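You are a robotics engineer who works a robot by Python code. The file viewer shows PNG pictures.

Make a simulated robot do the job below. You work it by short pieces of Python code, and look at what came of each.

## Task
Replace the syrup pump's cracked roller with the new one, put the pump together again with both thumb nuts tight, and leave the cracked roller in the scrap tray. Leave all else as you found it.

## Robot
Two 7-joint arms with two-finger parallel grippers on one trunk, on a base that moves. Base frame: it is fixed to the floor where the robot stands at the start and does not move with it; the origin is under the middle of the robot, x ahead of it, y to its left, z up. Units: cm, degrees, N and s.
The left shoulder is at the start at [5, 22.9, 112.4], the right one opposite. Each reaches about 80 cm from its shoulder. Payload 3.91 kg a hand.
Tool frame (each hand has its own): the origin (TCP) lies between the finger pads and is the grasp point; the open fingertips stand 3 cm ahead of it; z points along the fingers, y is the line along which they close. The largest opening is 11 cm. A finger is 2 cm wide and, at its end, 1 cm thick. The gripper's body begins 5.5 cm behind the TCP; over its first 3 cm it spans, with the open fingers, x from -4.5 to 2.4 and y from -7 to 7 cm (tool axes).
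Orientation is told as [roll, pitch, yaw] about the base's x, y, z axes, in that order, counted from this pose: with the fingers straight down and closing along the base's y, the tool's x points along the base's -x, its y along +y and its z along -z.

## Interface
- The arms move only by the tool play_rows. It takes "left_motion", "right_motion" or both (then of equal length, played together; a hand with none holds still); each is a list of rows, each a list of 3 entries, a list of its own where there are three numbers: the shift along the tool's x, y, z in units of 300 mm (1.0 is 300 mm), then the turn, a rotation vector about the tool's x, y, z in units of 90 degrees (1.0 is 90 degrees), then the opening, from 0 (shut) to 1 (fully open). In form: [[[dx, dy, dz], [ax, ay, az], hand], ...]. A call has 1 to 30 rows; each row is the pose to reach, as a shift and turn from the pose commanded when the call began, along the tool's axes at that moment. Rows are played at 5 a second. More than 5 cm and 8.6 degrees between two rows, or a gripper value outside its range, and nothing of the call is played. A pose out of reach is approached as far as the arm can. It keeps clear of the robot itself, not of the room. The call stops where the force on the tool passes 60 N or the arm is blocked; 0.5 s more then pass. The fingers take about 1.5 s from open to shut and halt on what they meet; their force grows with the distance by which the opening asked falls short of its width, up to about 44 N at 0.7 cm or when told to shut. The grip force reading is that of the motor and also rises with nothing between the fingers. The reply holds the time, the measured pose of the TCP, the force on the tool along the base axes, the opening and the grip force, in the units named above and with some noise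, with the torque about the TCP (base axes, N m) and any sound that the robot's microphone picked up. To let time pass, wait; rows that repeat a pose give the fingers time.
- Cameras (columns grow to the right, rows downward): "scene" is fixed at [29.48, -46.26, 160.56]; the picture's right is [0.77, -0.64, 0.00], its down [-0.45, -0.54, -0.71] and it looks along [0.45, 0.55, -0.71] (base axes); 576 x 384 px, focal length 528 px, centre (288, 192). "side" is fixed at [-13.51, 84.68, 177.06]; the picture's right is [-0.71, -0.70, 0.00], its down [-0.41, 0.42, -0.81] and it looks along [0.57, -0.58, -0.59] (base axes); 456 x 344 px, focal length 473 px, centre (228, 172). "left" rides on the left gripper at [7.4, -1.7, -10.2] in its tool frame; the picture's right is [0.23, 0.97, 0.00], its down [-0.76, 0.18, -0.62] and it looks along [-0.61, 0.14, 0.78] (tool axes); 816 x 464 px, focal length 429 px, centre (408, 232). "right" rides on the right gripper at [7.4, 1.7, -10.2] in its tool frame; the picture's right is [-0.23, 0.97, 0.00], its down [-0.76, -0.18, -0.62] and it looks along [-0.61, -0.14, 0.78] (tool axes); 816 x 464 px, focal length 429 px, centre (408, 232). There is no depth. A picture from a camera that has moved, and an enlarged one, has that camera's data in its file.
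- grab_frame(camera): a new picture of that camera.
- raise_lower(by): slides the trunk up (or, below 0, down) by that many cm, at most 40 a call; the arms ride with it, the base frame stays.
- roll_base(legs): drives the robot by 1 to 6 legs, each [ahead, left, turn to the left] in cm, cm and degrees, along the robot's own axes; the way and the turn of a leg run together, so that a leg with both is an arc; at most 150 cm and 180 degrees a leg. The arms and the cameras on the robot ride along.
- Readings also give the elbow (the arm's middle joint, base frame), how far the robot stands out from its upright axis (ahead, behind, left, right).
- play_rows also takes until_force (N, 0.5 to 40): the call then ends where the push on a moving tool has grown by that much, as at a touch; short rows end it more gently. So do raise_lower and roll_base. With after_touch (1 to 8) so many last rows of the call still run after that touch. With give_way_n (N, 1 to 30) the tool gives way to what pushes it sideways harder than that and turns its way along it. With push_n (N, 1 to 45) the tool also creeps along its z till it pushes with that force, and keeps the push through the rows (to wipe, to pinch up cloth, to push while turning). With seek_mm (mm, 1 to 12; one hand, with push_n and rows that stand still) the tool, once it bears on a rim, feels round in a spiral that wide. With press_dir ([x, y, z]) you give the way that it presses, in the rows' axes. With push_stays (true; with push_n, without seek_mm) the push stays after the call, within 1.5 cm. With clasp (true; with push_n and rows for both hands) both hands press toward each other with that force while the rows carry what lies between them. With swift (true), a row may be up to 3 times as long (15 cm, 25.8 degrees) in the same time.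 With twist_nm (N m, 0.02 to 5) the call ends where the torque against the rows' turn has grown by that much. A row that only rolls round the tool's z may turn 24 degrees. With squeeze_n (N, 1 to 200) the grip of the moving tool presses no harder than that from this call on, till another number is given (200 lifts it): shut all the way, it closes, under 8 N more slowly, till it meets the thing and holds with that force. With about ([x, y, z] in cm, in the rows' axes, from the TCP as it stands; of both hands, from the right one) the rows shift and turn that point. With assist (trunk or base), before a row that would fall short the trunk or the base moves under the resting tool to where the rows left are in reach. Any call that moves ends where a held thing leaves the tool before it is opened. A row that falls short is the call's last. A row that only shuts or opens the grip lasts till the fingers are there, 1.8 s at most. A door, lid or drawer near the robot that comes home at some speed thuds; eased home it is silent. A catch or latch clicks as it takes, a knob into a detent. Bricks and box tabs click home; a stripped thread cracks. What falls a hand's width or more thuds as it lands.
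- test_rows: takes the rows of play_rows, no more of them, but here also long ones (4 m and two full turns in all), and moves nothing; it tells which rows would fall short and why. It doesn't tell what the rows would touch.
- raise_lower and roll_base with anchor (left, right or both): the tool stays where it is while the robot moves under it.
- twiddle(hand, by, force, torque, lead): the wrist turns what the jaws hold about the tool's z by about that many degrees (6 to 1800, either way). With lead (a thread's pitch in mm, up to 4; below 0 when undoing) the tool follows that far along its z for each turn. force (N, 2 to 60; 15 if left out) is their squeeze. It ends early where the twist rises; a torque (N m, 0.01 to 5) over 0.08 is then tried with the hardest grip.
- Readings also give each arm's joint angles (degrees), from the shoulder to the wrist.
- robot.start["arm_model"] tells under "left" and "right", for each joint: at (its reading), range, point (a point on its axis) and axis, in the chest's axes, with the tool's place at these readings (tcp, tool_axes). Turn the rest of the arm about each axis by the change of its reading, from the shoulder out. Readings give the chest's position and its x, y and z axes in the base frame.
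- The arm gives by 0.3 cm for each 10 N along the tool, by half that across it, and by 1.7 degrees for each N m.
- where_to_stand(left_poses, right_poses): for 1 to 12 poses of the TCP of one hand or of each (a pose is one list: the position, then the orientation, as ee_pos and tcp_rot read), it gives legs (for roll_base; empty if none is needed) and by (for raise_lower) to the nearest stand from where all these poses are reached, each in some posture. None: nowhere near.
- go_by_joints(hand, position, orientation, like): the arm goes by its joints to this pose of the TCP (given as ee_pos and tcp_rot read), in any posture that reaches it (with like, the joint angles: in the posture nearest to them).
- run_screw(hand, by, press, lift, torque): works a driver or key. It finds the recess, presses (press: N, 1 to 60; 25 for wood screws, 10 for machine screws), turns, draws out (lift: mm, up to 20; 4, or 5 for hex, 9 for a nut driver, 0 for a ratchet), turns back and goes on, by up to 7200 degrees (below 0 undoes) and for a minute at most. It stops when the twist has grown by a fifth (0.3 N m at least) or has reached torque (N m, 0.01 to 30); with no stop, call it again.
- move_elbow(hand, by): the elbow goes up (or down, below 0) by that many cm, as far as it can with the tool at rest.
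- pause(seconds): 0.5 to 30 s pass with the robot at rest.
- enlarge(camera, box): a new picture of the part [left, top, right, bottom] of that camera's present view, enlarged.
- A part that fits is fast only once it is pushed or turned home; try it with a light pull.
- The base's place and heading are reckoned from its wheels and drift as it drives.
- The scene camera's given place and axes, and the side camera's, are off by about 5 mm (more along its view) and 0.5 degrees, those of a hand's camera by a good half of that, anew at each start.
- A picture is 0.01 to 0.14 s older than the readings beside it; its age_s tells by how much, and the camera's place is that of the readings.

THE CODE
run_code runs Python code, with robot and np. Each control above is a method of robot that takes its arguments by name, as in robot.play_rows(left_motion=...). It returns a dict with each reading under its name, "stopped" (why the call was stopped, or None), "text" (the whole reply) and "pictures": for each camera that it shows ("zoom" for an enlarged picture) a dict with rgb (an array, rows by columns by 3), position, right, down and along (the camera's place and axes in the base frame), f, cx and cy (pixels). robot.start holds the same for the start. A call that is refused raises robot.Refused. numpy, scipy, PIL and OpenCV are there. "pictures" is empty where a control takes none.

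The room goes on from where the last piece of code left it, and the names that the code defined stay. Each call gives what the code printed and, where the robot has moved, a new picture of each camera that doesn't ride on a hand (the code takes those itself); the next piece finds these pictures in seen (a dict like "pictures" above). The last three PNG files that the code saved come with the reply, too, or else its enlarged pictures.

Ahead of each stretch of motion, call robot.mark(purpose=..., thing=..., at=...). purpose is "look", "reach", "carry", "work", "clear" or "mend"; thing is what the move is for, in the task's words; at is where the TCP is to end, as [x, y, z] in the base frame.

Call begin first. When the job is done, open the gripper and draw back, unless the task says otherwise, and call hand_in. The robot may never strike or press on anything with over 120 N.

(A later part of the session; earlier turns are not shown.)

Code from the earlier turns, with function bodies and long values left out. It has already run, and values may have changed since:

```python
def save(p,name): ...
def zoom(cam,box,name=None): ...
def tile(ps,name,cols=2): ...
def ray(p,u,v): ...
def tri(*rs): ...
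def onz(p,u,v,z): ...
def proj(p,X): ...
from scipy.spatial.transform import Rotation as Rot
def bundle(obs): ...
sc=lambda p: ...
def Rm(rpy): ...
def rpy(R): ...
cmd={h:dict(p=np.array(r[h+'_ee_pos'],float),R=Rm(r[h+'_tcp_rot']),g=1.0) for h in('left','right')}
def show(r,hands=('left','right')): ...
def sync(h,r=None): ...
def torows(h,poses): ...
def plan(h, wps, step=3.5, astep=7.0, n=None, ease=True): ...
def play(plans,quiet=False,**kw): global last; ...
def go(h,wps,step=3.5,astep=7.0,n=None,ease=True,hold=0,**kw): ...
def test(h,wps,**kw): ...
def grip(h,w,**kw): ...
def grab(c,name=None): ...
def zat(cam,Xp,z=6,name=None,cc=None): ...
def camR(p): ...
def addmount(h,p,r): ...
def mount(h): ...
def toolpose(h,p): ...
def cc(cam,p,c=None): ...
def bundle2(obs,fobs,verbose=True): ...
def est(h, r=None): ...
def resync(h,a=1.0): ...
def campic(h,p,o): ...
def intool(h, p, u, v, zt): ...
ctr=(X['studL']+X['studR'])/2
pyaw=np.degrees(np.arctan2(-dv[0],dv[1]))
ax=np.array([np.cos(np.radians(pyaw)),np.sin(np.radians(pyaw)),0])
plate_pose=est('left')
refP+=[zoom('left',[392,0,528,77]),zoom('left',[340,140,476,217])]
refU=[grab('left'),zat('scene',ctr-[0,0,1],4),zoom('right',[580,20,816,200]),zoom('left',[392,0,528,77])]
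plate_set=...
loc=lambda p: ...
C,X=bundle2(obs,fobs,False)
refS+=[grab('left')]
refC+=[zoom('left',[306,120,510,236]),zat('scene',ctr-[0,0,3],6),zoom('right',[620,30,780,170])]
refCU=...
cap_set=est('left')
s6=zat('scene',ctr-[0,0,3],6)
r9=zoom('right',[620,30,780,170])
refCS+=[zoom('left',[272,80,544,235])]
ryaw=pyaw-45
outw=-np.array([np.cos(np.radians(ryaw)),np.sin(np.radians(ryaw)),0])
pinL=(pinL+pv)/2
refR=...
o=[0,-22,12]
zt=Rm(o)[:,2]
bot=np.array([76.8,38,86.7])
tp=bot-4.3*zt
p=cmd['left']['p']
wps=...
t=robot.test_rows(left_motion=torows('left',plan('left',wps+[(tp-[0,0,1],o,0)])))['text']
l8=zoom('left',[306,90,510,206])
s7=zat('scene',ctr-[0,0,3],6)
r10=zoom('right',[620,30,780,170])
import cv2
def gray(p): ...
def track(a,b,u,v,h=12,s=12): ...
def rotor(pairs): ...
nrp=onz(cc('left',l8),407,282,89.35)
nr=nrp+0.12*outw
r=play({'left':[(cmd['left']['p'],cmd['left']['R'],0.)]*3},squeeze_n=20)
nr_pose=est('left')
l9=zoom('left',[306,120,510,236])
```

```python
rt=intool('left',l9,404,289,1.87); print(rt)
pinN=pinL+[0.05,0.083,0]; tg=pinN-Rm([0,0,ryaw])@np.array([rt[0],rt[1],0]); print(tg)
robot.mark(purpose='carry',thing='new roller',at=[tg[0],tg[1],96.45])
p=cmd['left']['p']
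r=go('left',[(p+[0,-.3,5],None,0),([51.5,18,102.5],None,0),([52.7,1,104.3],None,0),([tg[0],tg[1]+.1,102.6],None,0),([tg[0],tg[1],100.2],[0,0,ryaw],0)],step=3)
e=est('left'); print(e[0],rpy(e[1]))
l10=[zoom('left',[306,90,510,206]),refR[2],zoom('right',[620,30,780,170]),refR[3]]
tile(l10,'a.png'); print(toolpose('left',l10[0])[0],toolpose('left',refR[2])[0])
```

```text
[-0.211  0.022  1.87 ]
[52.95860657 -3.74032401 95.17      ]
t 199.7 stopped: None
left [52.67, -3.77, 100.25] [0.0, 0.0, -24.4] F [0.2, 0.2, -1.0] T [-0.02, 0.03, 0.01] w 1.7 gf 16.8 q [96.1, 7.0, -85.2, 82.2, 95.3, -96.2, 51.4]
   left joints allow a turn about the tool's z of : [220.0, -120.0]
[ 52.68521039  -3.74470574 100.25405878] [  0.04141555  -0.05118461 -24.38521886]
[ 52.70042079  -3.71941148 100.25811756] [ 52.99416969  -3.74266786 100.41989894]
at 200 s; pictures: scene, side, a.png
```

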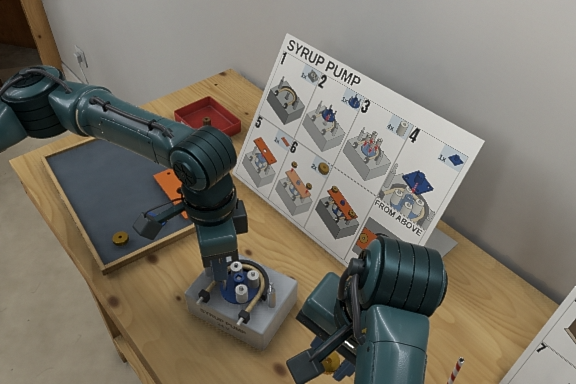

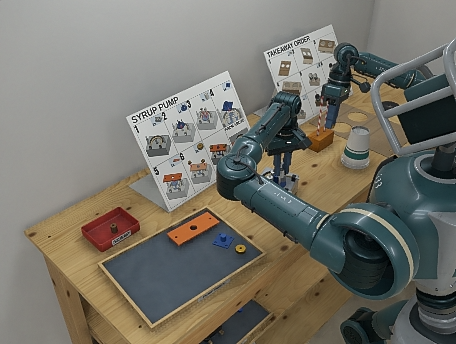

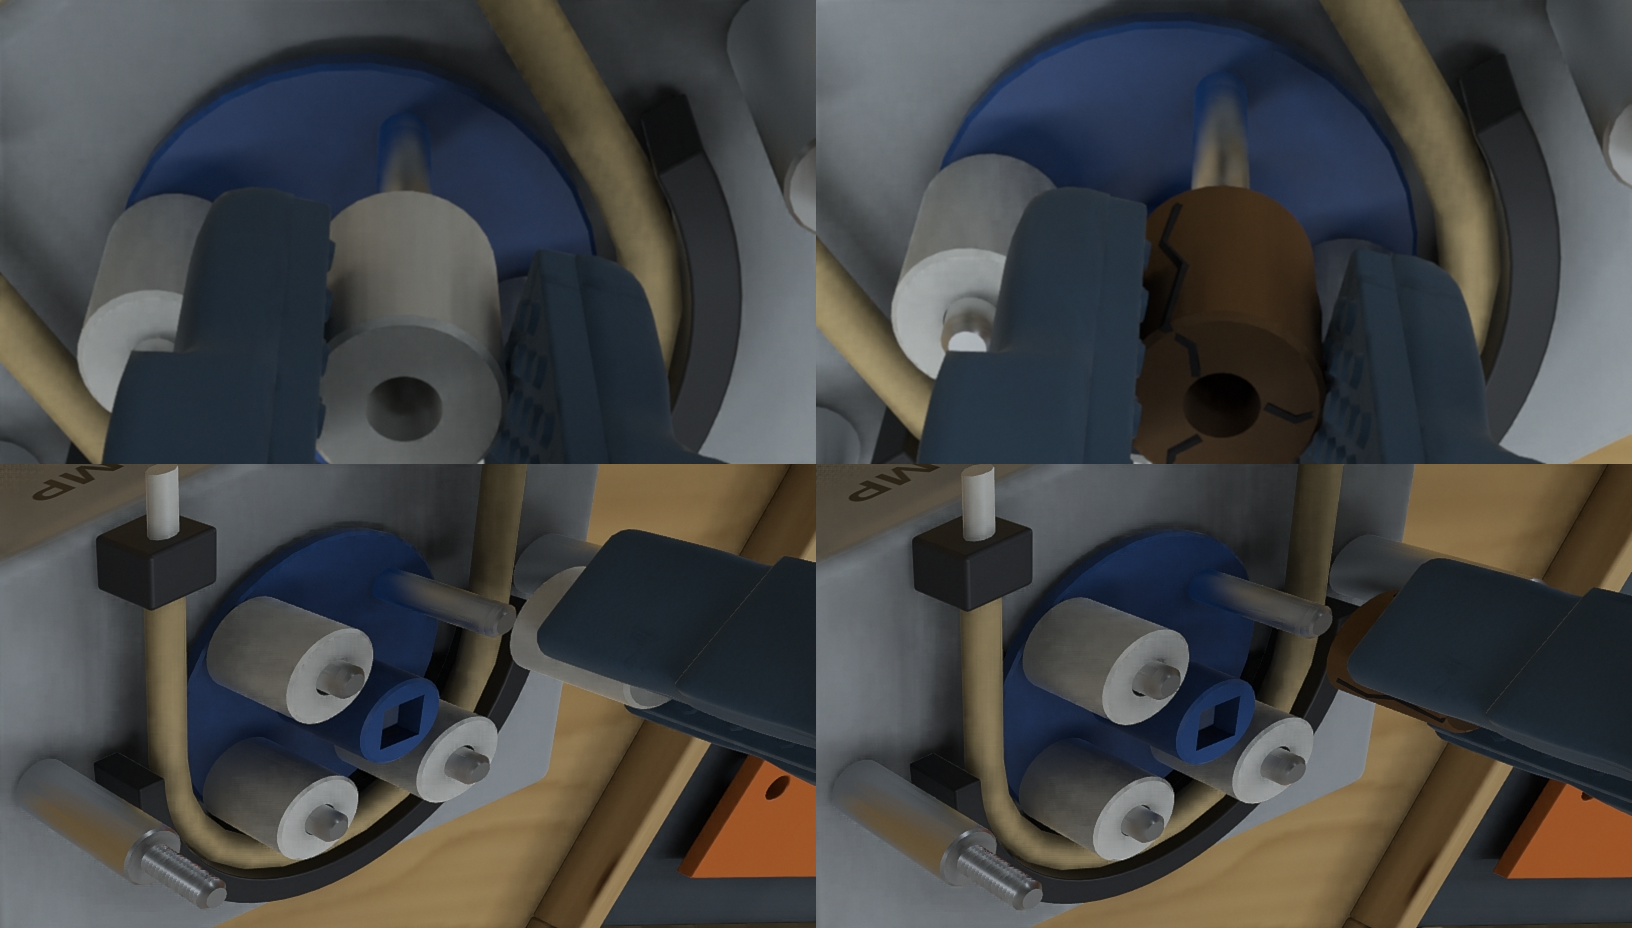

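```python
for p_,(uc,vc),(ub,vb) in((l10[0],(404.5,185),(405,111)),(refR[2],(405,175),(406,71))):
    tp,Rt=toolpose('left',p_); q=cc('left',p_)
    print('pin base near edge in tool',Rt.T@(onz(q,ub,vb,92.15)-tp))
    print('model pin base edge',proj(q,np.r_[pinN[:2],92.15]+0.3*outw),proj(q,np.r_[pinN[:2],93.2]),proj(q,pinN))
d,m=track(refR[2],l10[0],675,85,h=30,s=50); print(d,m)
w1=toolpose('left',refR[2]); w2=toolpose('left',l10[0])
a=onz(cc('left',refR[2]),675,85,92.5); b=onz(cc('left',l10[0]),675+d[0],85+d[1],92.5); print(a,b)
print('NR pin',onz(cc('left',refR[2]),967-816,347,95.17),X['pinNR']+[-.088,.047,0])
print('pin in tool when cracked roller gripped',intool('left',refR[1],401,318,1.25),'hole',intool('left',refR[2],406,405,1.87))
d,m=track(refR[3],l10[2],1360-816,660-464,h=25,s=40); print(d,m)
qr=cc('right',l10[2]); F=np.array([52.5,-5.5,97.3]); print([proj(qr,F+np.eye(3)[i])-proj(qr,F) for i in range(3)])
```

```text
pin base near edge in tool [-0.2387095   0.058419    8.10864996]
model pin base edge [410.8 104. ] [405.3 168.5] [406.  254.6]
pin base near edge in tool [ 0.16633759 -0.02666188  8.26933601]
model pin base edge [408.9  72.7] [403.1 136.5] [403.3 220.3]
[-2.18025674 41.97756015] 0.9908835
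[53.47 -0.75 92.5 ] [53.59 -0.79 92.5 ]
NR pin [54.1  -6.74 95.17] [54.12965676 -6.78240383 95.15668758]
pin in tool when cracked roller gripped [-0.1   -0.031  1.25 ] hole [-0.168  0.03   1.87 ]
[40.          7.33071074] 0.61607766
[array([-26.4,  59.4]), array([47.1, -2.9]), array([52.4, 16.8])]
at 200 s; pictures: none, as the robot has not moved
```

```python
p=cmd['left']['p']
r=go('left',[(p+[0.30,-0.05,-0.5],None,0)],n=2,ease=False)
e=est('left'); print(e[0],rpy(e[1]))
l11=[zoom('left',[306,90,510,206]),zoom('right',[620,30,780,170])]
d,m=track(l10[0],l11[0],673,127,h=30,s=50); print(d,m)
tp,Rt=toolpose('left',l11[0]); print('pin edge in tool',Rt.T@(onz(cc('left',l11[0]),404+d[0],113+d[1],92.15)-tp))
tile(l11,'a.png')
```

```text
t 200.7 stopped: None
left [52.95, -3.75, 99.7] [0.0, 0.0, -24.3] F [-1.1, -0.3, 0.6] T [0.0, -0.02, 0.04] w 1.7 gf 17.9 q [95.6, 6.7, -85.5, 81.4, 94.8, -95.9, 50.8]
   left joints allow a turn about the tool's z of : [220.0, -120.0]
[52.97263419 -3.72654237 99.71389754] [  0.0506075    0.03084811 -24.33051058]
[ 12.99990329 -10.07295761] 0.9786255
pin edge in tool [0.10945403 0.11238241 7.57812771]
at 201 s; pictures: scene, side, a.png
```

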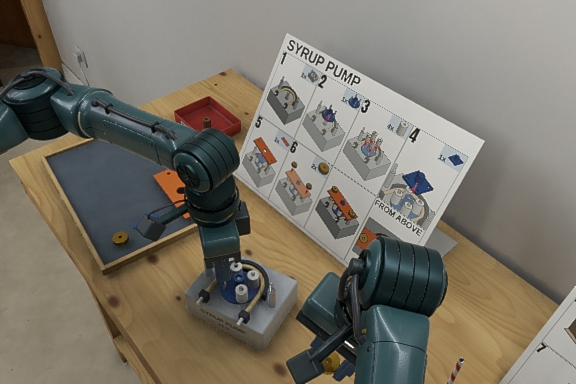

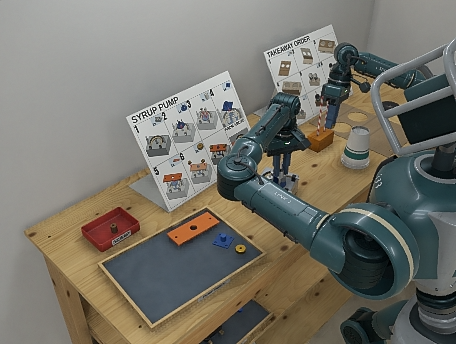

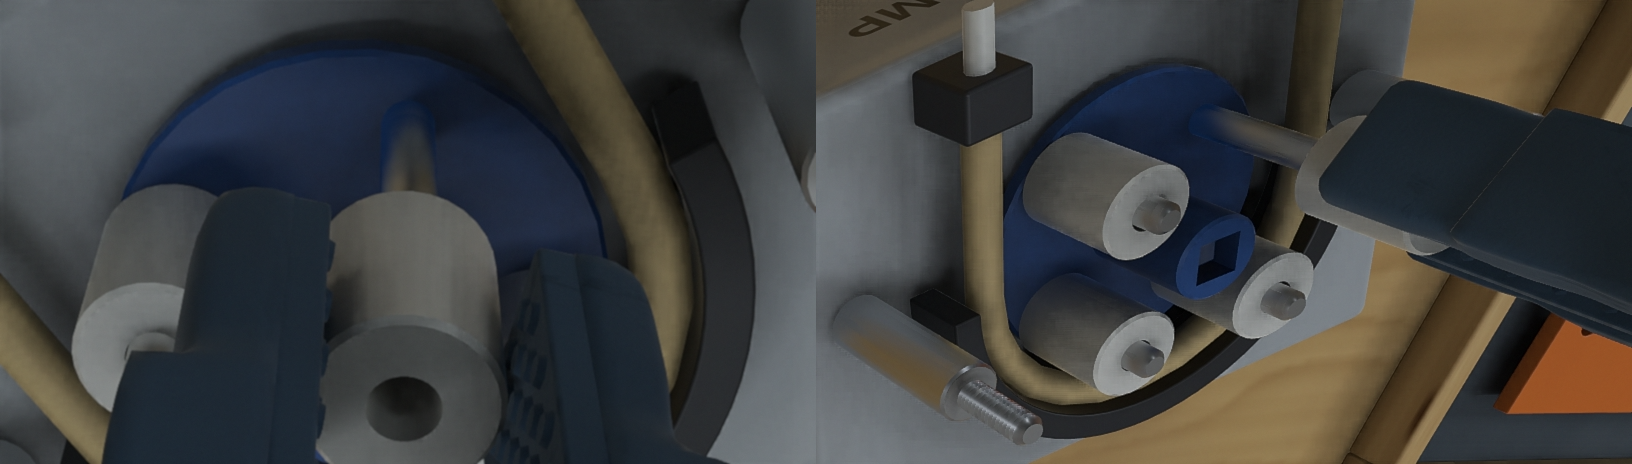

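```python
p=cmd['left']['p']
r=go('left',[([p[0]-.02,p[1]+.03,96.0],None,0)],n=16,ease=False,until_force=4)
e=est('left'); print(e[0],rpy(e[1]))
tile([zoom('left',[306,120,510,236]),zoom('right',[620,30,780,170])],'a.png')
```

```text
t 204.6 stopped: stopped in row 16 (left hand): the force on the tool changed by as much as was asked; the commanded pose now lies on the row's line, as far along as the tool got
left [52.99, -3.77, 96.49] [0.0, 0.0, -24.3] F [-0.8, 0.2, 0.7] T [0.01, 0.01, 0.0] w 1.7 gf 17.0 q [92.3, 7.2, -87.3, 82.4, 91.9, -93.3, 51.0]
   left joints allow a turn about the tool's z of : [220.0, -120.0]
   stopped in row 16 (left hand) : the force on the tool changed by as much as was asked; the commanded pose now lies on the row's line, as far along as the tool got
[52.99581662 -3.72650576 96.43829425] [-3.80332363e-03  2.28218645e-02 -2.42953180e+01]
at 205 s; pictures: scene, side, a.png
```

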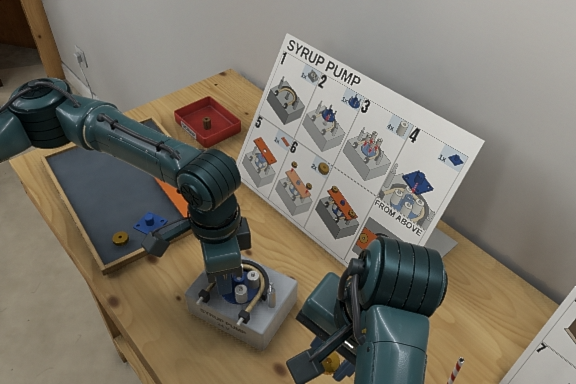

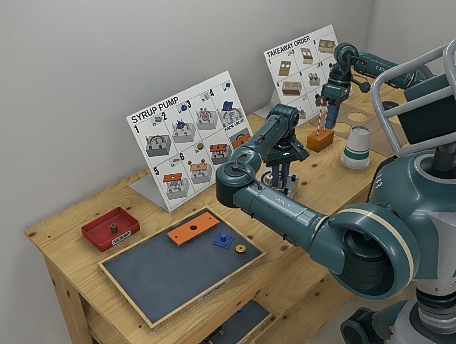

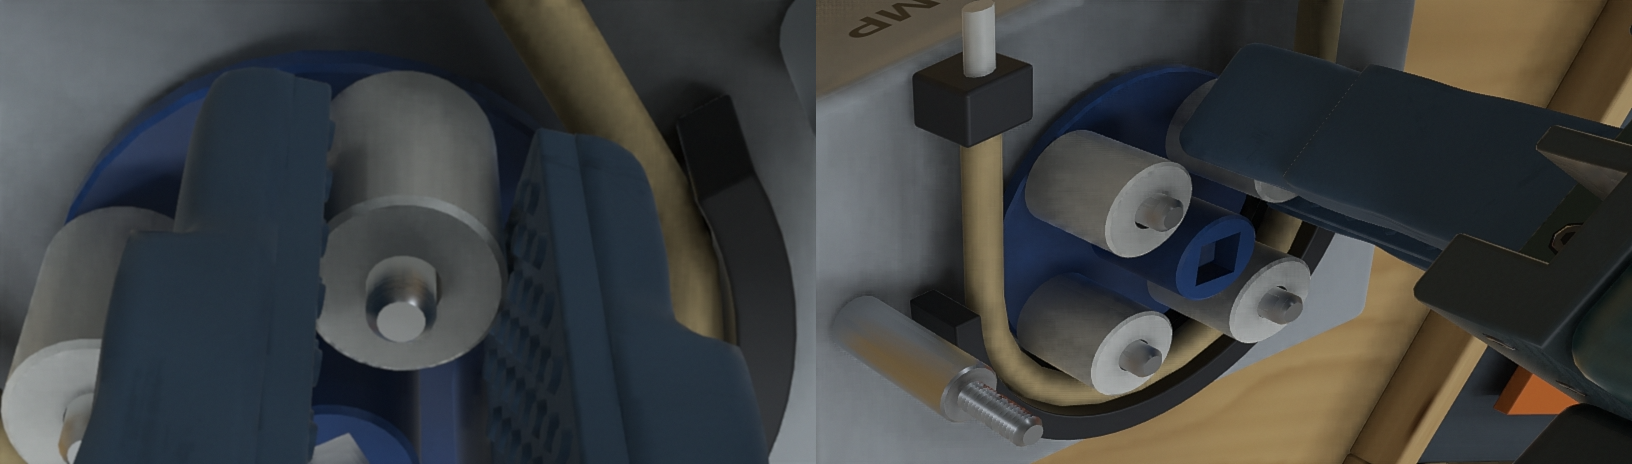

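```python
resync('left')
robot.mark(purpose='clear',thing='new roller',at=[53,-3.7,101])
r=grip('left',2.6)
cs=cap_set[0]
robot.mark(purpose='reach',thing='blue rotor cap',at=list(cs))
p=cmd['left']['p']
r=go('left',[(p+[0,0,2.5],None,2.6),(p+[0,.3,6],[0,0,-26],2.6),([52.7,7,103],[0,0,-45],2.8),([cs[0],cs[1]-1.2,97],[0,0,-67],2.8),([cs[0],cs[1],93.2],[0,0,pyaw-90],2.8)],step=3)
e=est('left'); print(e[0],rpy(e[1]))
resync('left',0.8)
r=go('left',[([cs[0],cs[1],cs[2]],[0,0,pyaw-90],2.7)],n=4)
e=est('left'); print(e[0],rpy(e[1]))
l12=zoom('left',[272,80,544,235])
s8=zat('scene',ctr-[0,0,3],6); r11=zoom('right',[620,30,780,170])
print(track(refCS[1],l12,308,103,h=40,s=40),track(refCS[1],l12,569,159,h=40,s=40))
ro=rotor([('scene',s6,s8),('right',r9,r11)])
tile([l12,refCS[1],s8,r11],'a.png')
```

```text
t 205.2 stopped: None
left [52.99, -3.78, 96.49] [0.0, 0.0, -24.3] F [0.5, 0.3, -0.5] T [0.03, -0.01, 0.03] w 2.57 gf 0.1 q [92.3, 7.2, -87.3, 82.4, 91.9, -93.3, 51.0]
   left_mean force : [-0.44, 0.24, 0.08]
   right_mean force : [0.01, -0.04, -0.59]
   left joints allow a turn about the tool's z of : [220.0, -120.0]
t 208.6 stopped: None
left [52.68, 20.06, 93.3] [-0.1, -0.3, -69.3] F [0.9, -0.2, -0.5] T [-0.01, -0.02, 0.03] w 2.87 gf 0.0 q [85.3, 47.2, -84.2, 105.2, 87.7, -92.8, -11.7]
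   left joints allow a turn about the tool's z of : [160.0, -180.0]
[52.68589389 19.97674588 93.22967311] [ -0.07472282  -0.26062245 -69.39581662]
t 209.8 stopped: None
left [52.64, 19.97, 90.73] [-0.1, -0.2, -69.3] F [0.3, 0.0, -0.4] T [-0.01, 0.0, 0.02] w 2.87 gf 0.1 q [82.5, 47.4, -85.4, 105.1, 85.0, -90.2, -11.8]
   left joints allow a turn about the tool's z of : [160.0, -180.0]
[52.66466297 20.01330611 90.66432607] [-4.04487894e-02 -2.39039276e-01 -6.93387556e+01]
(array([-14.08983722,   6.12408184]), np.float32(0.98934233)) (array([-13.31293994,   6.04042306]), np.float32(0.95902014))
scene pinNL [-10.7 -12. ] 0.44 [0.003 0.471 0.   ]
scene pinNR [-6.9  1.6] 0.98 [-0.161  0.07   0.   ]
scene pinFR [1.1 5.6] 0.99 [-0.082 -0.156  0.   ]
scene pinFL [ 6.3 -1.1] 0.99 [ 0.145 -0.074  0.   ]
 shift [-0.024  0.078  0.   ] turn -6.15
right pinNL [-1.5 12. ] 0.74 [0.222 0.085 0.   ]
right pinNR [ 6.1 -8.7] 0.98 [-0.157  0.065  0.   ]
right pinFR [-3.9  1.2] 0.85 [ 0.017 -0.086  0.   ]
right pinFL [-6.5  7.2] 0.98 [ 0.143 -0.083  0.   ]
 shift [ 0.056 -0.005  0.   ] turn -3.74
at 210 s; pictures: scene, side, a.png
```

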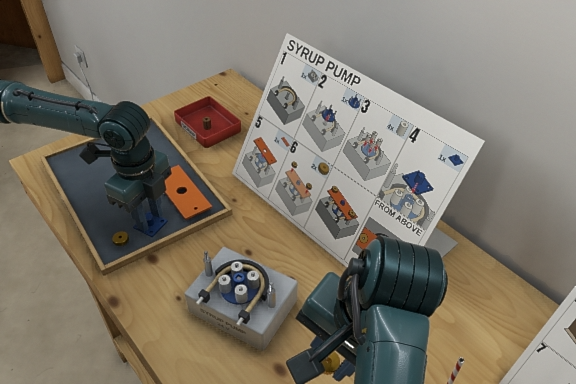

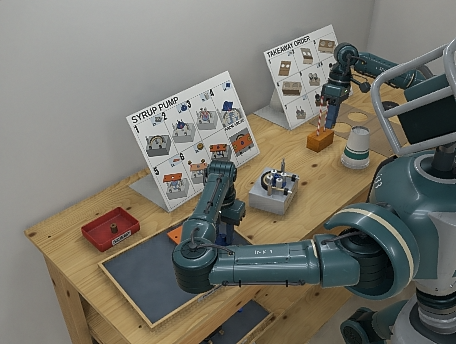

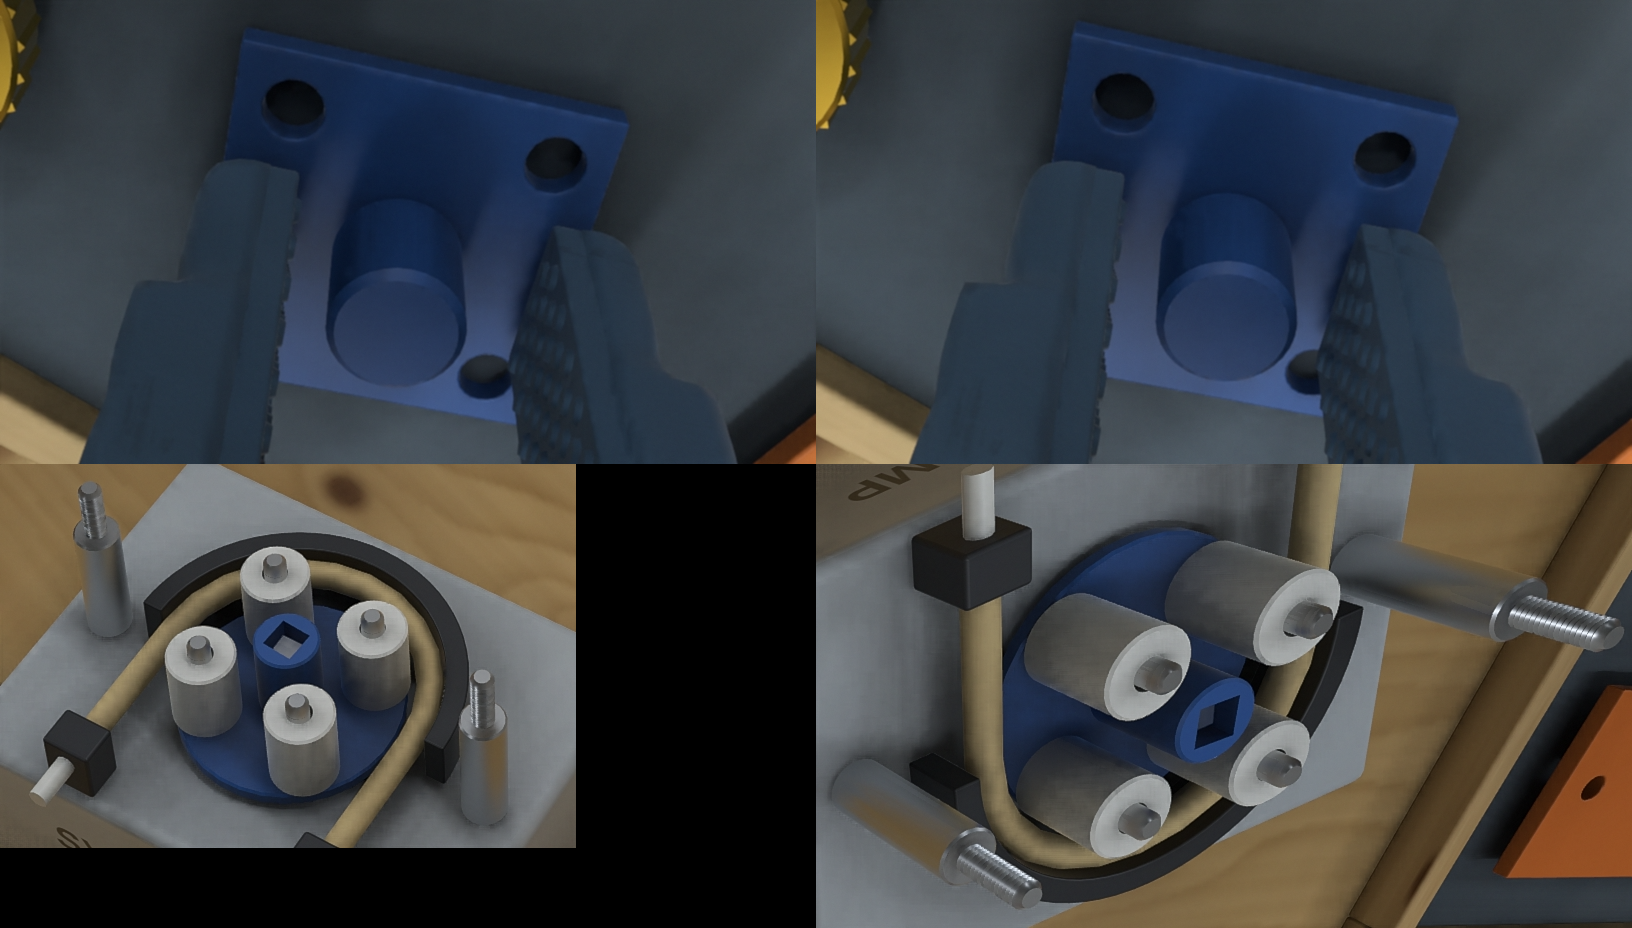

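```python
r=play({'left':[(cmd['left']['p']-0.08*ax,cmd['left']['R'],0.2)]+[(cmd['left']['p']-0.08*ax,cmd['left']['R'],0.)]*3},squeeze_n=22)
e=est('left'); print(e[0],rpy(e[1]))
l13=zoom('left',[272,80,544,235])
d1_,m1=track(refCS[0],l13,308,103,h=40,s=40); d2_,m2=track(refCS[0],l13,569,159,h=40,s=40); print(d1_,m1,d2_,m2)
zt=3.43
h0=[intool('left',refCS[0],307.5,103,zt),intool('left',refCS[0],569,159.5,zt)]
zt1=zt+(e[0][2]-cs[2])
h1=[intool('left',l13,307.5+d1_[0],103+d1_[1],zt1),intool('left',l13,569+d2_[0],159.5+d2_[1],zt1)]
for hh in(h0,h1):
    v=hh[1]-hh[0]; print(hh,np.linalg.norm(v),np.degrees(np.arctan2(v[0],v[1])),(hh[0]+hh[1])/2+np.array([-v[1],v[0],0])/2)
tile([l13,refCS[0]],'a.png')
```

```text
t 211.3 stopped: None
left [52.56, 19.96, 90.78] [0.0, -0.2, -69.3] F [0.5, 0.0, -0.3] T [0.01, 0.01, 0.02] w 1.49 gf 18.7 q [82.6, 47.3, -85.3, 105.3, 85.0, -90.4, -11.6]
   left_mean force : [-0.09, -0.01, -0.02]
   right_mean force : [0.03, -0.07, -0.45]
   left joints allow a turn about the tool's z of : [160.0, -180.0]
[52.58758779 20.00514943 90.71734916] [-8.03770785e-03 -2.27654398e-01 -6.93242599e+01]
[-0.37858915  2.87999097] 0.99060345 [-0.90891955  2.84808214] 0.99527043
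[array([ 1.631, -1.545,  3.43 ]), array([1.636, 1.58 , 3.43 ])] 3.12500399999744 0.09167316899321229 [0.071 0.02  3.43 ]
[array([ 1.608, -1.543,  3.404]), array([1.611, 1.575, 3.404])] 3.1180014432325076 0.055127416772970374 [0.0505 0.0175 3.404 ]
at 211 s; pictures: scene, side, a.png
```

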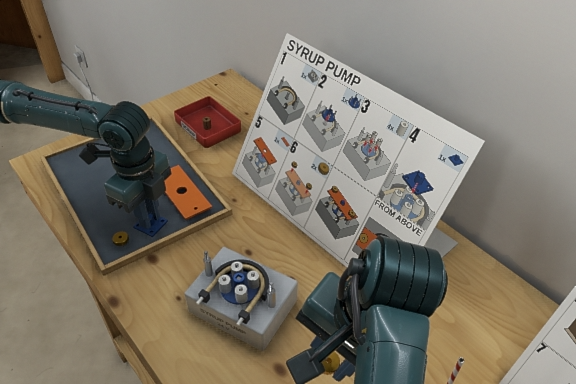

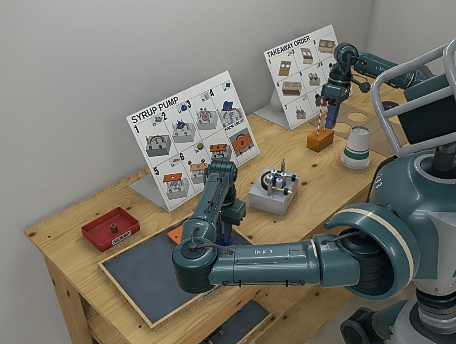

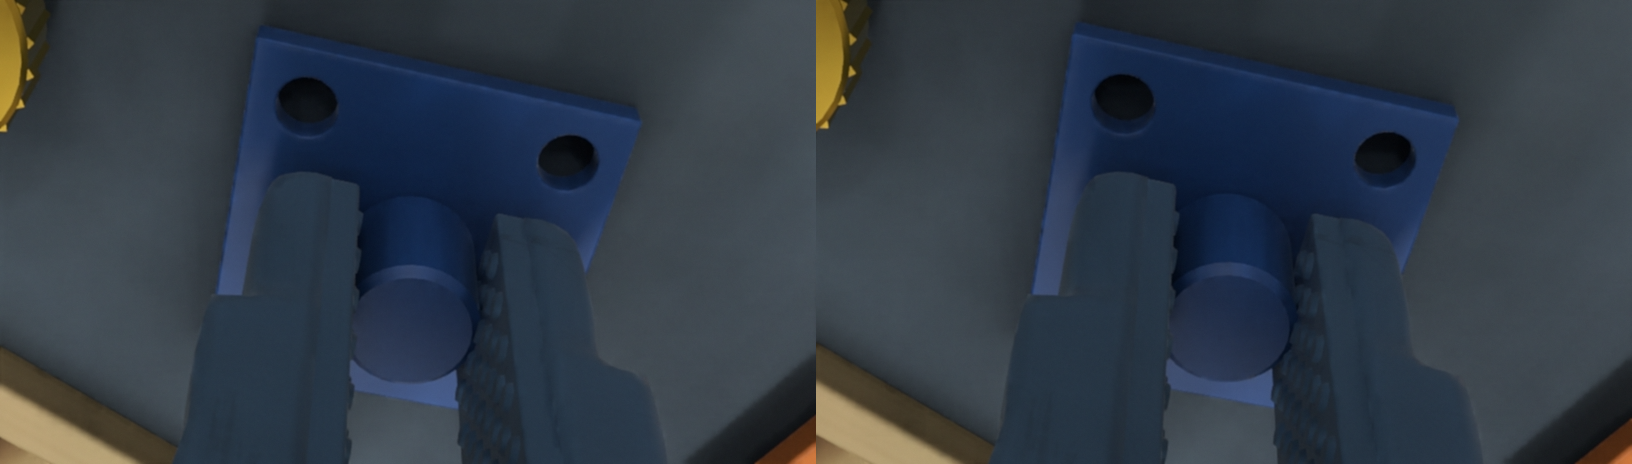

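```python
cyaw=pyaw-90-4.45; ct=np.array([55.21,-4.78,98.42])
robot.mark(purpose='carry',thing='blue rotor cap',at=list(ct))
resync('left',0.5); p=cmd['left']['p']
r=go('left',[(p+[0,-.3,5],None,0),([53.4,11.5,102.8],[0,0,-71],0),([54.8,0,104.3],[0,0,-73],0),([ct[0],ct[1]+.15,102.3],[0,0,cyaw],0),([ct[0],ct[1],99.6],[0,0,cyaw],0)],step=3)
e=est('left'); print(e[0],rpy(e[1]))
l14=[zoom('left',[272,80,544,235]),zat('scene',ctr-[0,0,3],6),zoom('right',[620,30,780,170]),refCU[0]]
tile(l14,'a.png')
print(toolpose('left',l14[0])[0],toolpose('left',refCU[0])[0])
```

```text
t 214.9 stopped: None
left [55.15, -4.91, 99.74] [0.1, 0.2, -73.5] F [0.1, 0.4, -0.4] T [-0.01, -0.01, -0.03] w 1.49 gf 18.6 q [94.4, 2.9, -84.3, 73.4, 92.4, -97.1, -2.7]
   left joints allow a turn about the tool's z of : [160.0, -170.0]
[55.19709794 -4.84533342 99.66466912] [  0.1492394    0.21529865 -73.49548934]
[55.24419588 -4.78066683 99.58933824] [ 55.30135892  -4.66455398 100.07397271]
at 215 s; pictures: scene, side, a.png
```

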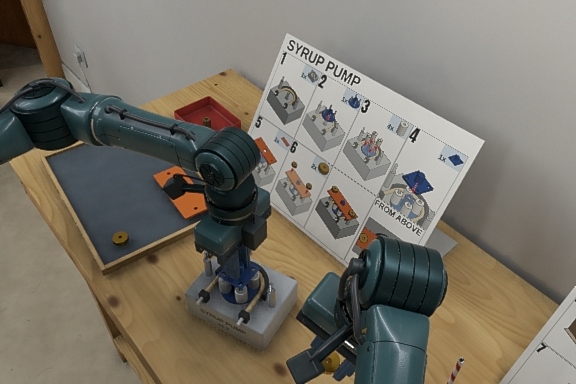

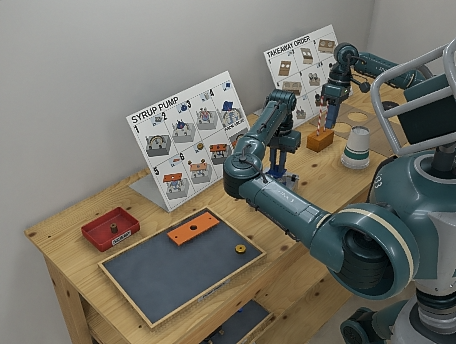

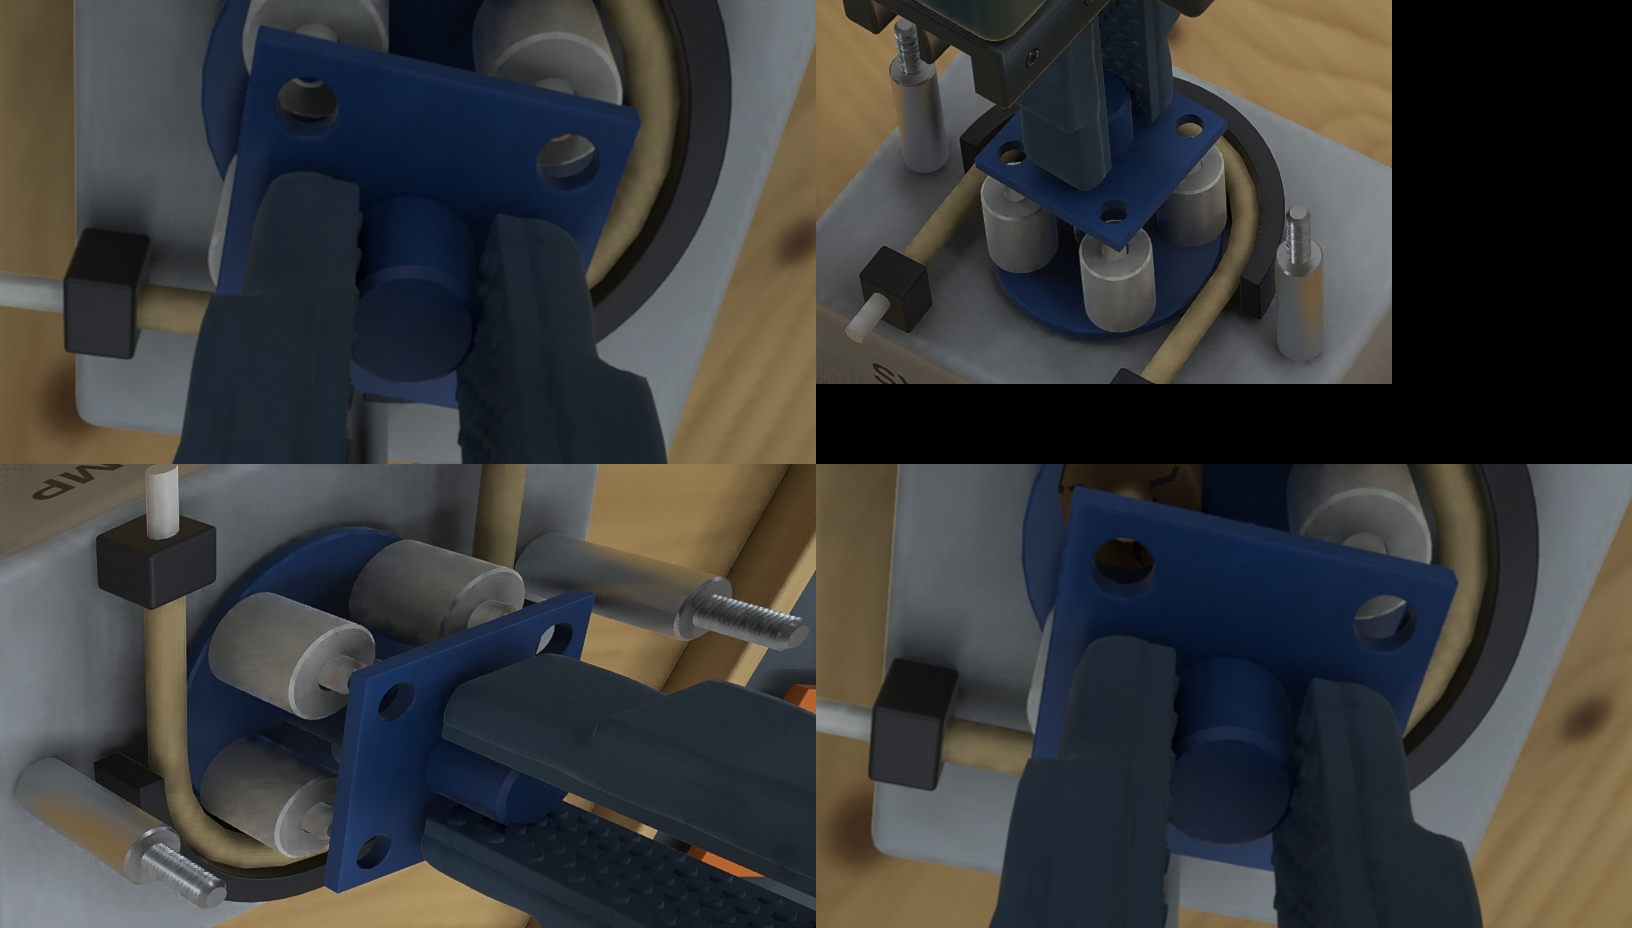

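```python
qs=cc('scene',l14[1]); qr=cc('right',l14[2])
pins_s=[(198,643-464),(297,701-464),(372,616-464)]; pins_r=[(1323-816,621-464),(1172-816,680-464),(1152-816,827-464)]
holes_s=[(1012-816,156),(1113.5-816,211.5),(1189-816,125)]; holes_r=[(555,639-464),(397,701-464),(373.5,852-464)]
Pc=np.mean([X[k] for k in('pinNL','pinNR','pinFR','pinFL')],0); Rz=Rot.from_euler('z',-4.45,degrees=True).as_matrix()
zc=e[0][2]-3.40
for k,hs,hr in zip(('pinNL','pinNR','pinFR'),holes_s,holes_r):
    P=Pc+Rz@(X[k]-Pc); print(k,P.round(2),(onz(qs,*hs,zc)-P).round(2),(onz(qr,*hr,zc)-P).round(2),tri(ray(qs,*hs),ray(qr,*hr)))
ql=cc('left',l14[0])
for k in('pinNL','pinFL'):
    P=Pc+Rz@(X[k]-Pc); print(k,proj(ql,P),proj(ql,P+0.19*np.array([.28,-.96,0])))
```

```text
pinNL [53.18 -3.77 95.17] [-0.02 -0.12  1.09] [-0.01 -0.09  1.09] (array([53.15, -3.92, 96.31]), [0.0, 0.0])
pinNR [54.06 -6.75 95.16] [ 0.06 -0.08  1.1 ] [ 0.04 -0.1   1.1 ] (array([54.13, -6.8 , 96.22]), [0.01, 0.01])
pinFR [57.05 -5.87 95.19] [ 0.06 -0.04  1.07] [ 0.03 -0.1   1.07] (array([57.15, -5.85, 96.16]), [0.01, 0.01])
pinNL [297.9  73.4] [295.1  88.1]
pinFL [545.1 127.7] [540.6 141.6]
at 215 s; pictures: none, as the robot has not moved
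```

```python
p=cmd['left']['p']; o=rpy(cmd['left']['R'])+[0,0,-.4]
r=go('left',[(p+[-.03,.08,-.3],o,0),(p+[-.03,.08,-1.7],o,0)],n=10,ease=False,until_force=5)
e=est('left'); print(e[0],rpy(e[1]))
tile([zoom('left',[272,80,544,235]),zat('scene',ctr-[0,0,3],6),zoom('right',[620,30,780,170]),refC[3]],'a.png')
```

```text
t 217.2 stopped: stopped in row 9 (left hand): the force on the tool changed by as much as was asked; the commanded pose now lies on the row's line, as far along as the tool got
left [55.24, -4.66, 98.56] [0.2, 0.0, -73.9] F [0.3, -1.0, 0.2] T [-0.03, -0.01, 0.01] w 1.49 gf 19.3 q [93.2, 3.3, -84.7, 74.1, 91.5, -96.3, -3.0]
   left joints allow a turn about the tool's z of : [160.0, -170.0]
   stopped in row 9 (left hand) : the force on the tool changed by as much as was asked; the commanded pose now lies on the row's line, as far along as the tool got
[55.22554546 -4.66092799 98.46768194] [  0.14723243   0.07910322 -73.95578861]
at 217 s; pictures: scene, side, a.png
```

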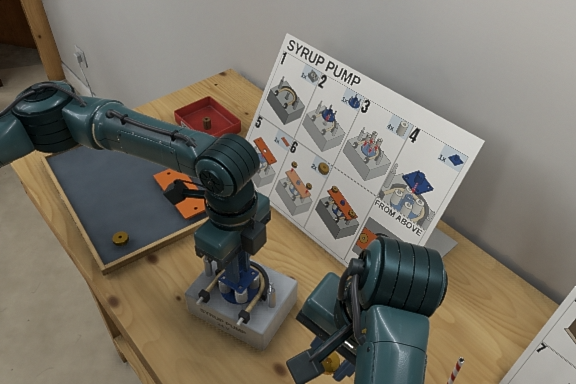

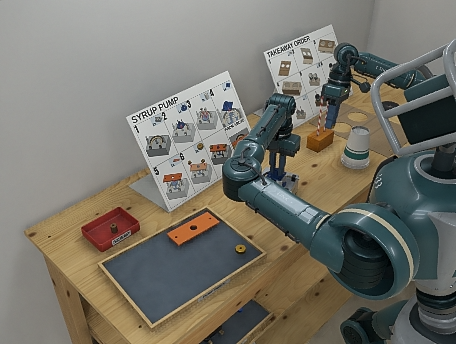

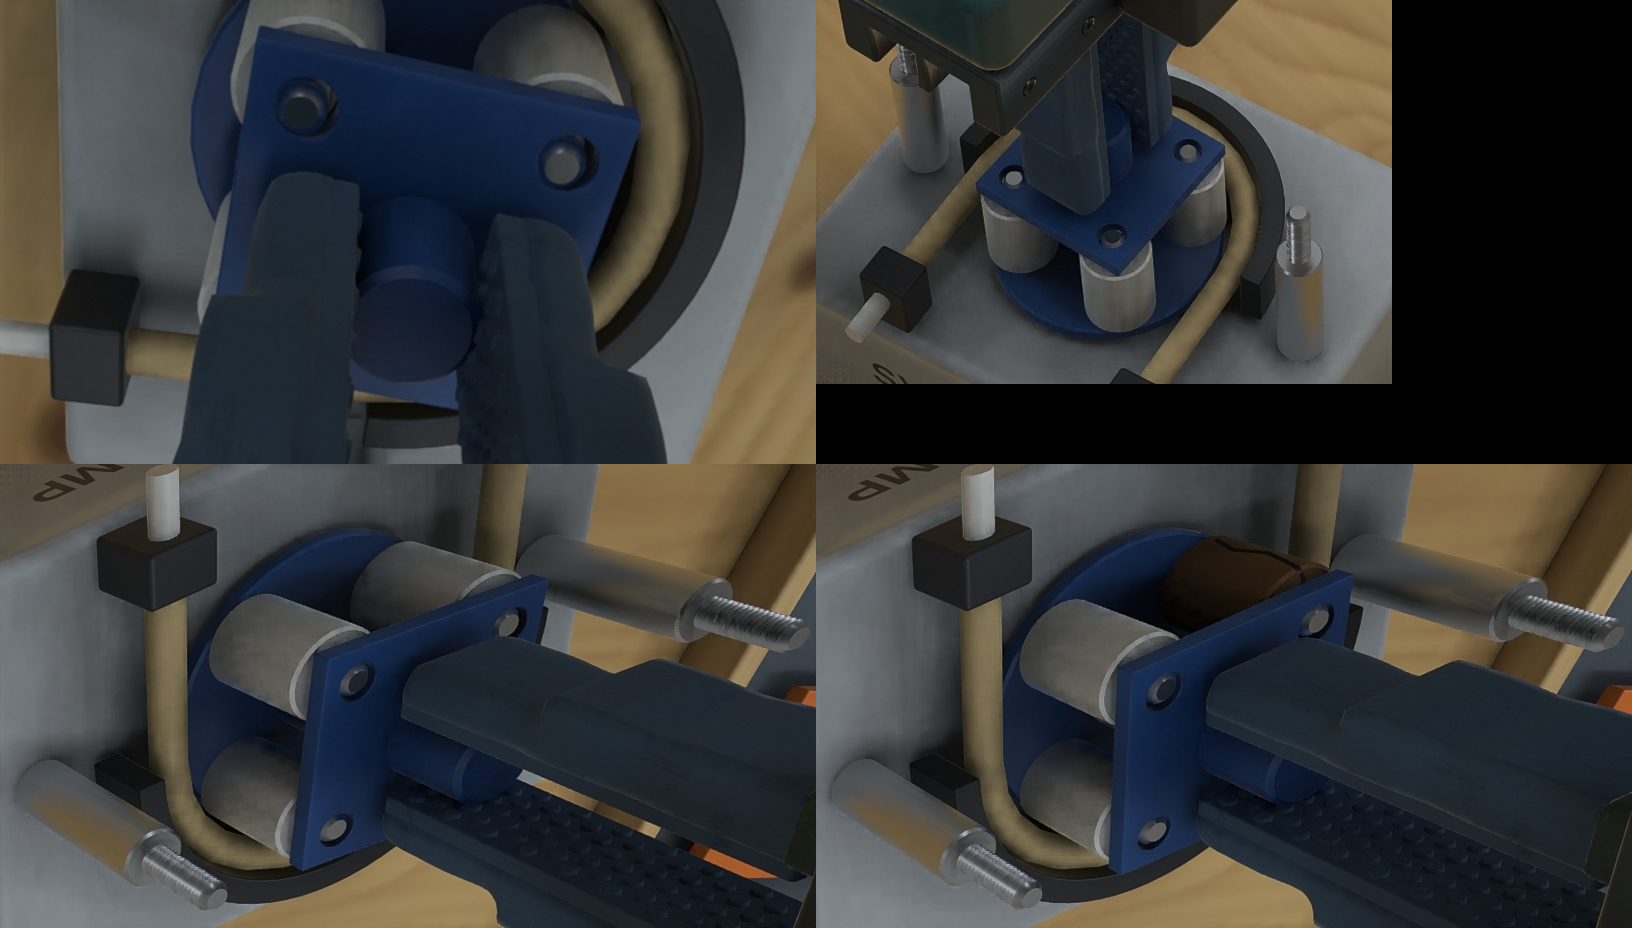

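```python
resync('left')
robot.mark(purpose='clear',thing='blue rotor cap',at=[55.2,-4.7,102])
r=grip('left',2.8)
ps=plate_set[0]; po=[0,0,-95.1]
robot.mark(purpose='reach',thing='pump cover plate',at=list(ps))
p=cmd['left']['p']
r=go('left',[(p+[0,.1,3.6],None,3),([57,5,103.3],[0,0,-81],5),([ps[0]-.4,ps[1]-1.8,97.5],[0,0,-94],6.7),([ps[0],ps[1],92.8],po,6.7)],step=3)
e=est('left'); print(e[0],rpy(e[1]))
resync('left',0.8)
r=go('left',[([ps[0],ps[1],ps[2]-.03],po,6.7)],n=4)
e=est('left'); print(e[0],rpy(e[1]))
l15=grab('left')
print(track(refS[0],l15,409,177,h=35,s=15),track(refS[0],l15,378,291,h=8,s=15),track(refS[0],refS[1],409,177,h=35,s=15))
s9=zat('scene',ctr-[0,0,3],6); r12=zoom('right',[620,30,780,170])
tile([l15,refS[1],s9,r12],'a.png')
```

```text
t 217.8 stopped: None
left [55.08, -4.64, 98.44] [0.1, 0.0, -73.8] F [-0.8, 0.6, 0.0] T [-0.02, 0.0, -0.01] w 2.79 gf 0.0 q [93.2, 3.6, -84.6, 74.4, 91.4, -96.3, -2.9]
   left_mean force : [-0.15, -0.12, 0.28]
   right_mean force : [-0.01, 0.08, -0.43]
   left joints allow a turn about the tool's z of : [160.0, -170.0]
t 221.4 stopped: None
left [61.24, 22.69, 92.77] [-0.3, -0.1, -95.0] F [0.1, 0.0, 0.9] T [-0.01, 0.0, -0.01] w 6.58 gf 0.0 q [86.4, 39.7, -85.0, 81.8, 87.1, -92.4, -53.3]
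   left joints allow a turn about the tool's z of : [110.0, -220.0]
[61.20326711 22.73307986 92.76032904] [-3.12145822e-01 -7.95206156e-02 -9.50981881e+01]
t 222.6 stopped: None
left [61.27, 22.72, 90.46] [0.4, 0.1, -95.1] F [1.1, 0.2, -0.9] T [0.0, 0.0, 0.0] w 6.58 gf 0.0 q [83.9, 40.1, -85.6, 82.0, 85.0, -89.5, -53.3]
   left joints allow a turn about the tool's z of : [110.0, -220.0]
[61.28611183 22.85302745 90.41145695] [  0.38984378   0.13356559 -95.122906  ]
(array([-2.02900105,  0.8016167 ]), np.float32(0.99872595)) (array([-1.52141958,  0.50542217]), np.float32(0.9616514)) (array([2.01871773, 1.84273458]), np.float32(0.9984134))
at 223 s; pictures: scene, side, a.png
```

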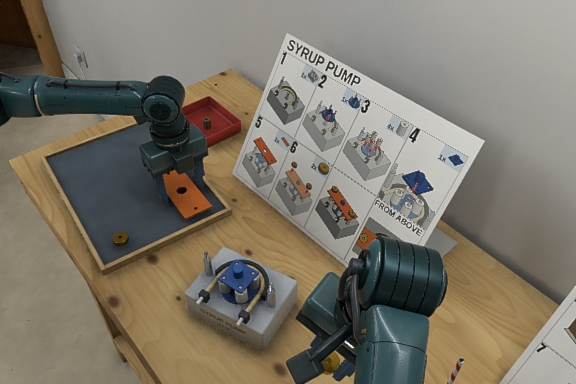

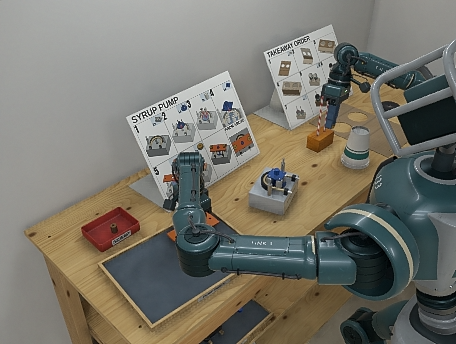

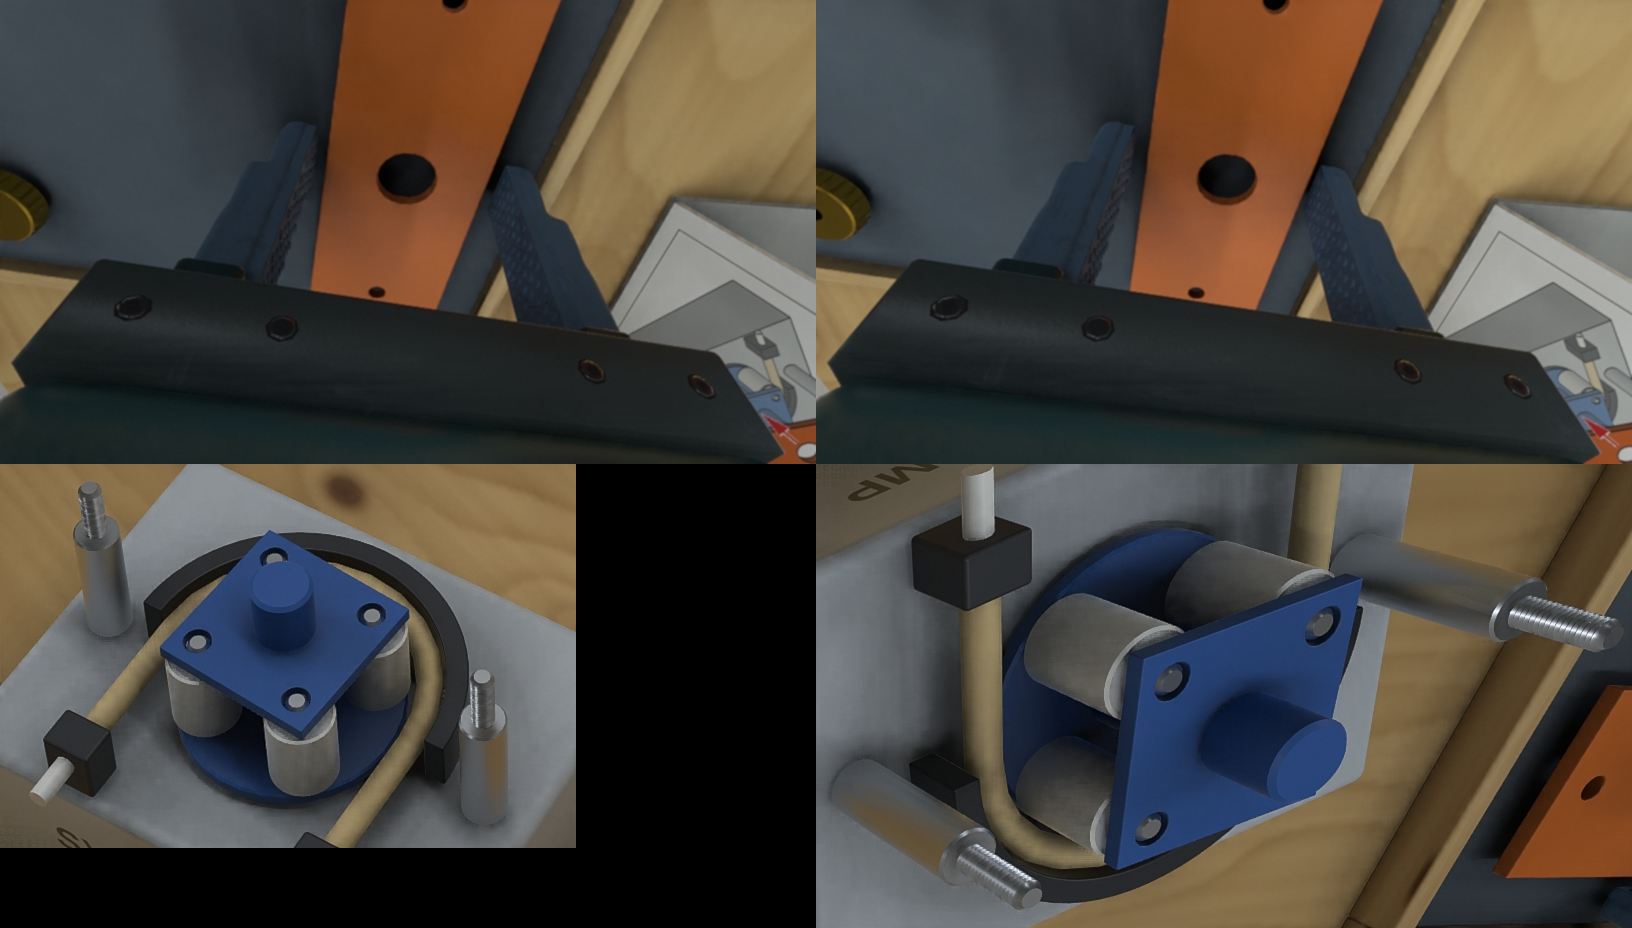

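```python
r=play({'left':[(cmd['left']['p'],cmd['left']['R'],0.)]*3},squeeze_n=25)
e=est('left'); print(e[0],rpy(e[1])); tilt=rpy(e[1])[:2]
resync('left',0.6)
pt=plate_pose[0]; o=[tilt[0],tilt[1],-69.33]
robot.mark(purpose='carry',thing='pump cover plate',at=list(pt))
p=cmd['left']['p']
r=go('left',[(p+[0,-.2,5],None,0),([59.8,16,102],[0,0,-89],0),([56,-1,104.3],[o[0],o[1],-72],0),([pt[0],pt[1]+.1,102.6],o,0),([pt[0],pt[1],100.4],o,0)],step=3)
e=est('left'); print(e[0],rpy(e[1]))
l16=[grab('left'),zat('scene',ctr-[0,0,1],4),zoom('right',[580,20,816,200]),zoom('left',[392,0,528,77])]
tile(l16,'a.png')
print('in hand',track(refS[0],l16[0],409,177,h=35,s=15))
print(toolpose('left',l16[0])[0],toolpose('left',refU[0])[0],toolpose('left',refP[0])[0])
l17=[zat('scene',X['studR']-[0,0,.5],6),zat('right',X['studR'],6),zat('side',X['studL'],6),refP[4]]
tile(l17,'b.png')
```

```text
t 224.0 stopped: None
left [61.27, 22.71, 90.46] [0.5, 0.1, -95.2] F [-0.2, 0.4, -0.3] T [0.0, 0.02, 0.0] w 5.49 gf 26.0 q [83.9, 40.0, -85.6, 82.0, 85.0, -89.6, -53.3]
   left_mean force : [0.23, -0.06, 0.19]
   right_mean force : [-0.08, 0.08, -0.41]
   left joints allow a turn about the tool's z of : [110.0, -220.0]
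[61.28001591 22.84326608 90.41116674] [  0.43675895   0.13509412 -95.17734193]
t 227.8 stopped: None
left [55.0, -4.77, 100.41] [0.4, 0.3, -69.6] F [0.3, 0.7, -0.5] T [-0.01, 0.0, 0.03] w 5.49 gf 25.4 q [95.1, 2.9, -83.6, 73.5, 92.6, -98.0, 1.4]
   left joints allow a turn about the tool's z of : [170.0, -170.0]
[ 55.11402982  -4.76002879 100.38984108] [  0.44783132   0.26056779 -69.62646583]
in hand (array([0.43541437, 1.42146924]), np.float32(0.9591159))
[ 55.22805965  -4.75005758 100.36968217] [ 55.12617697  -4.85413184 100.50592473] [55.1729955  -4.82668302 98.15809378]
at 228 s; pictures: scene, side, a.png, b.png
```

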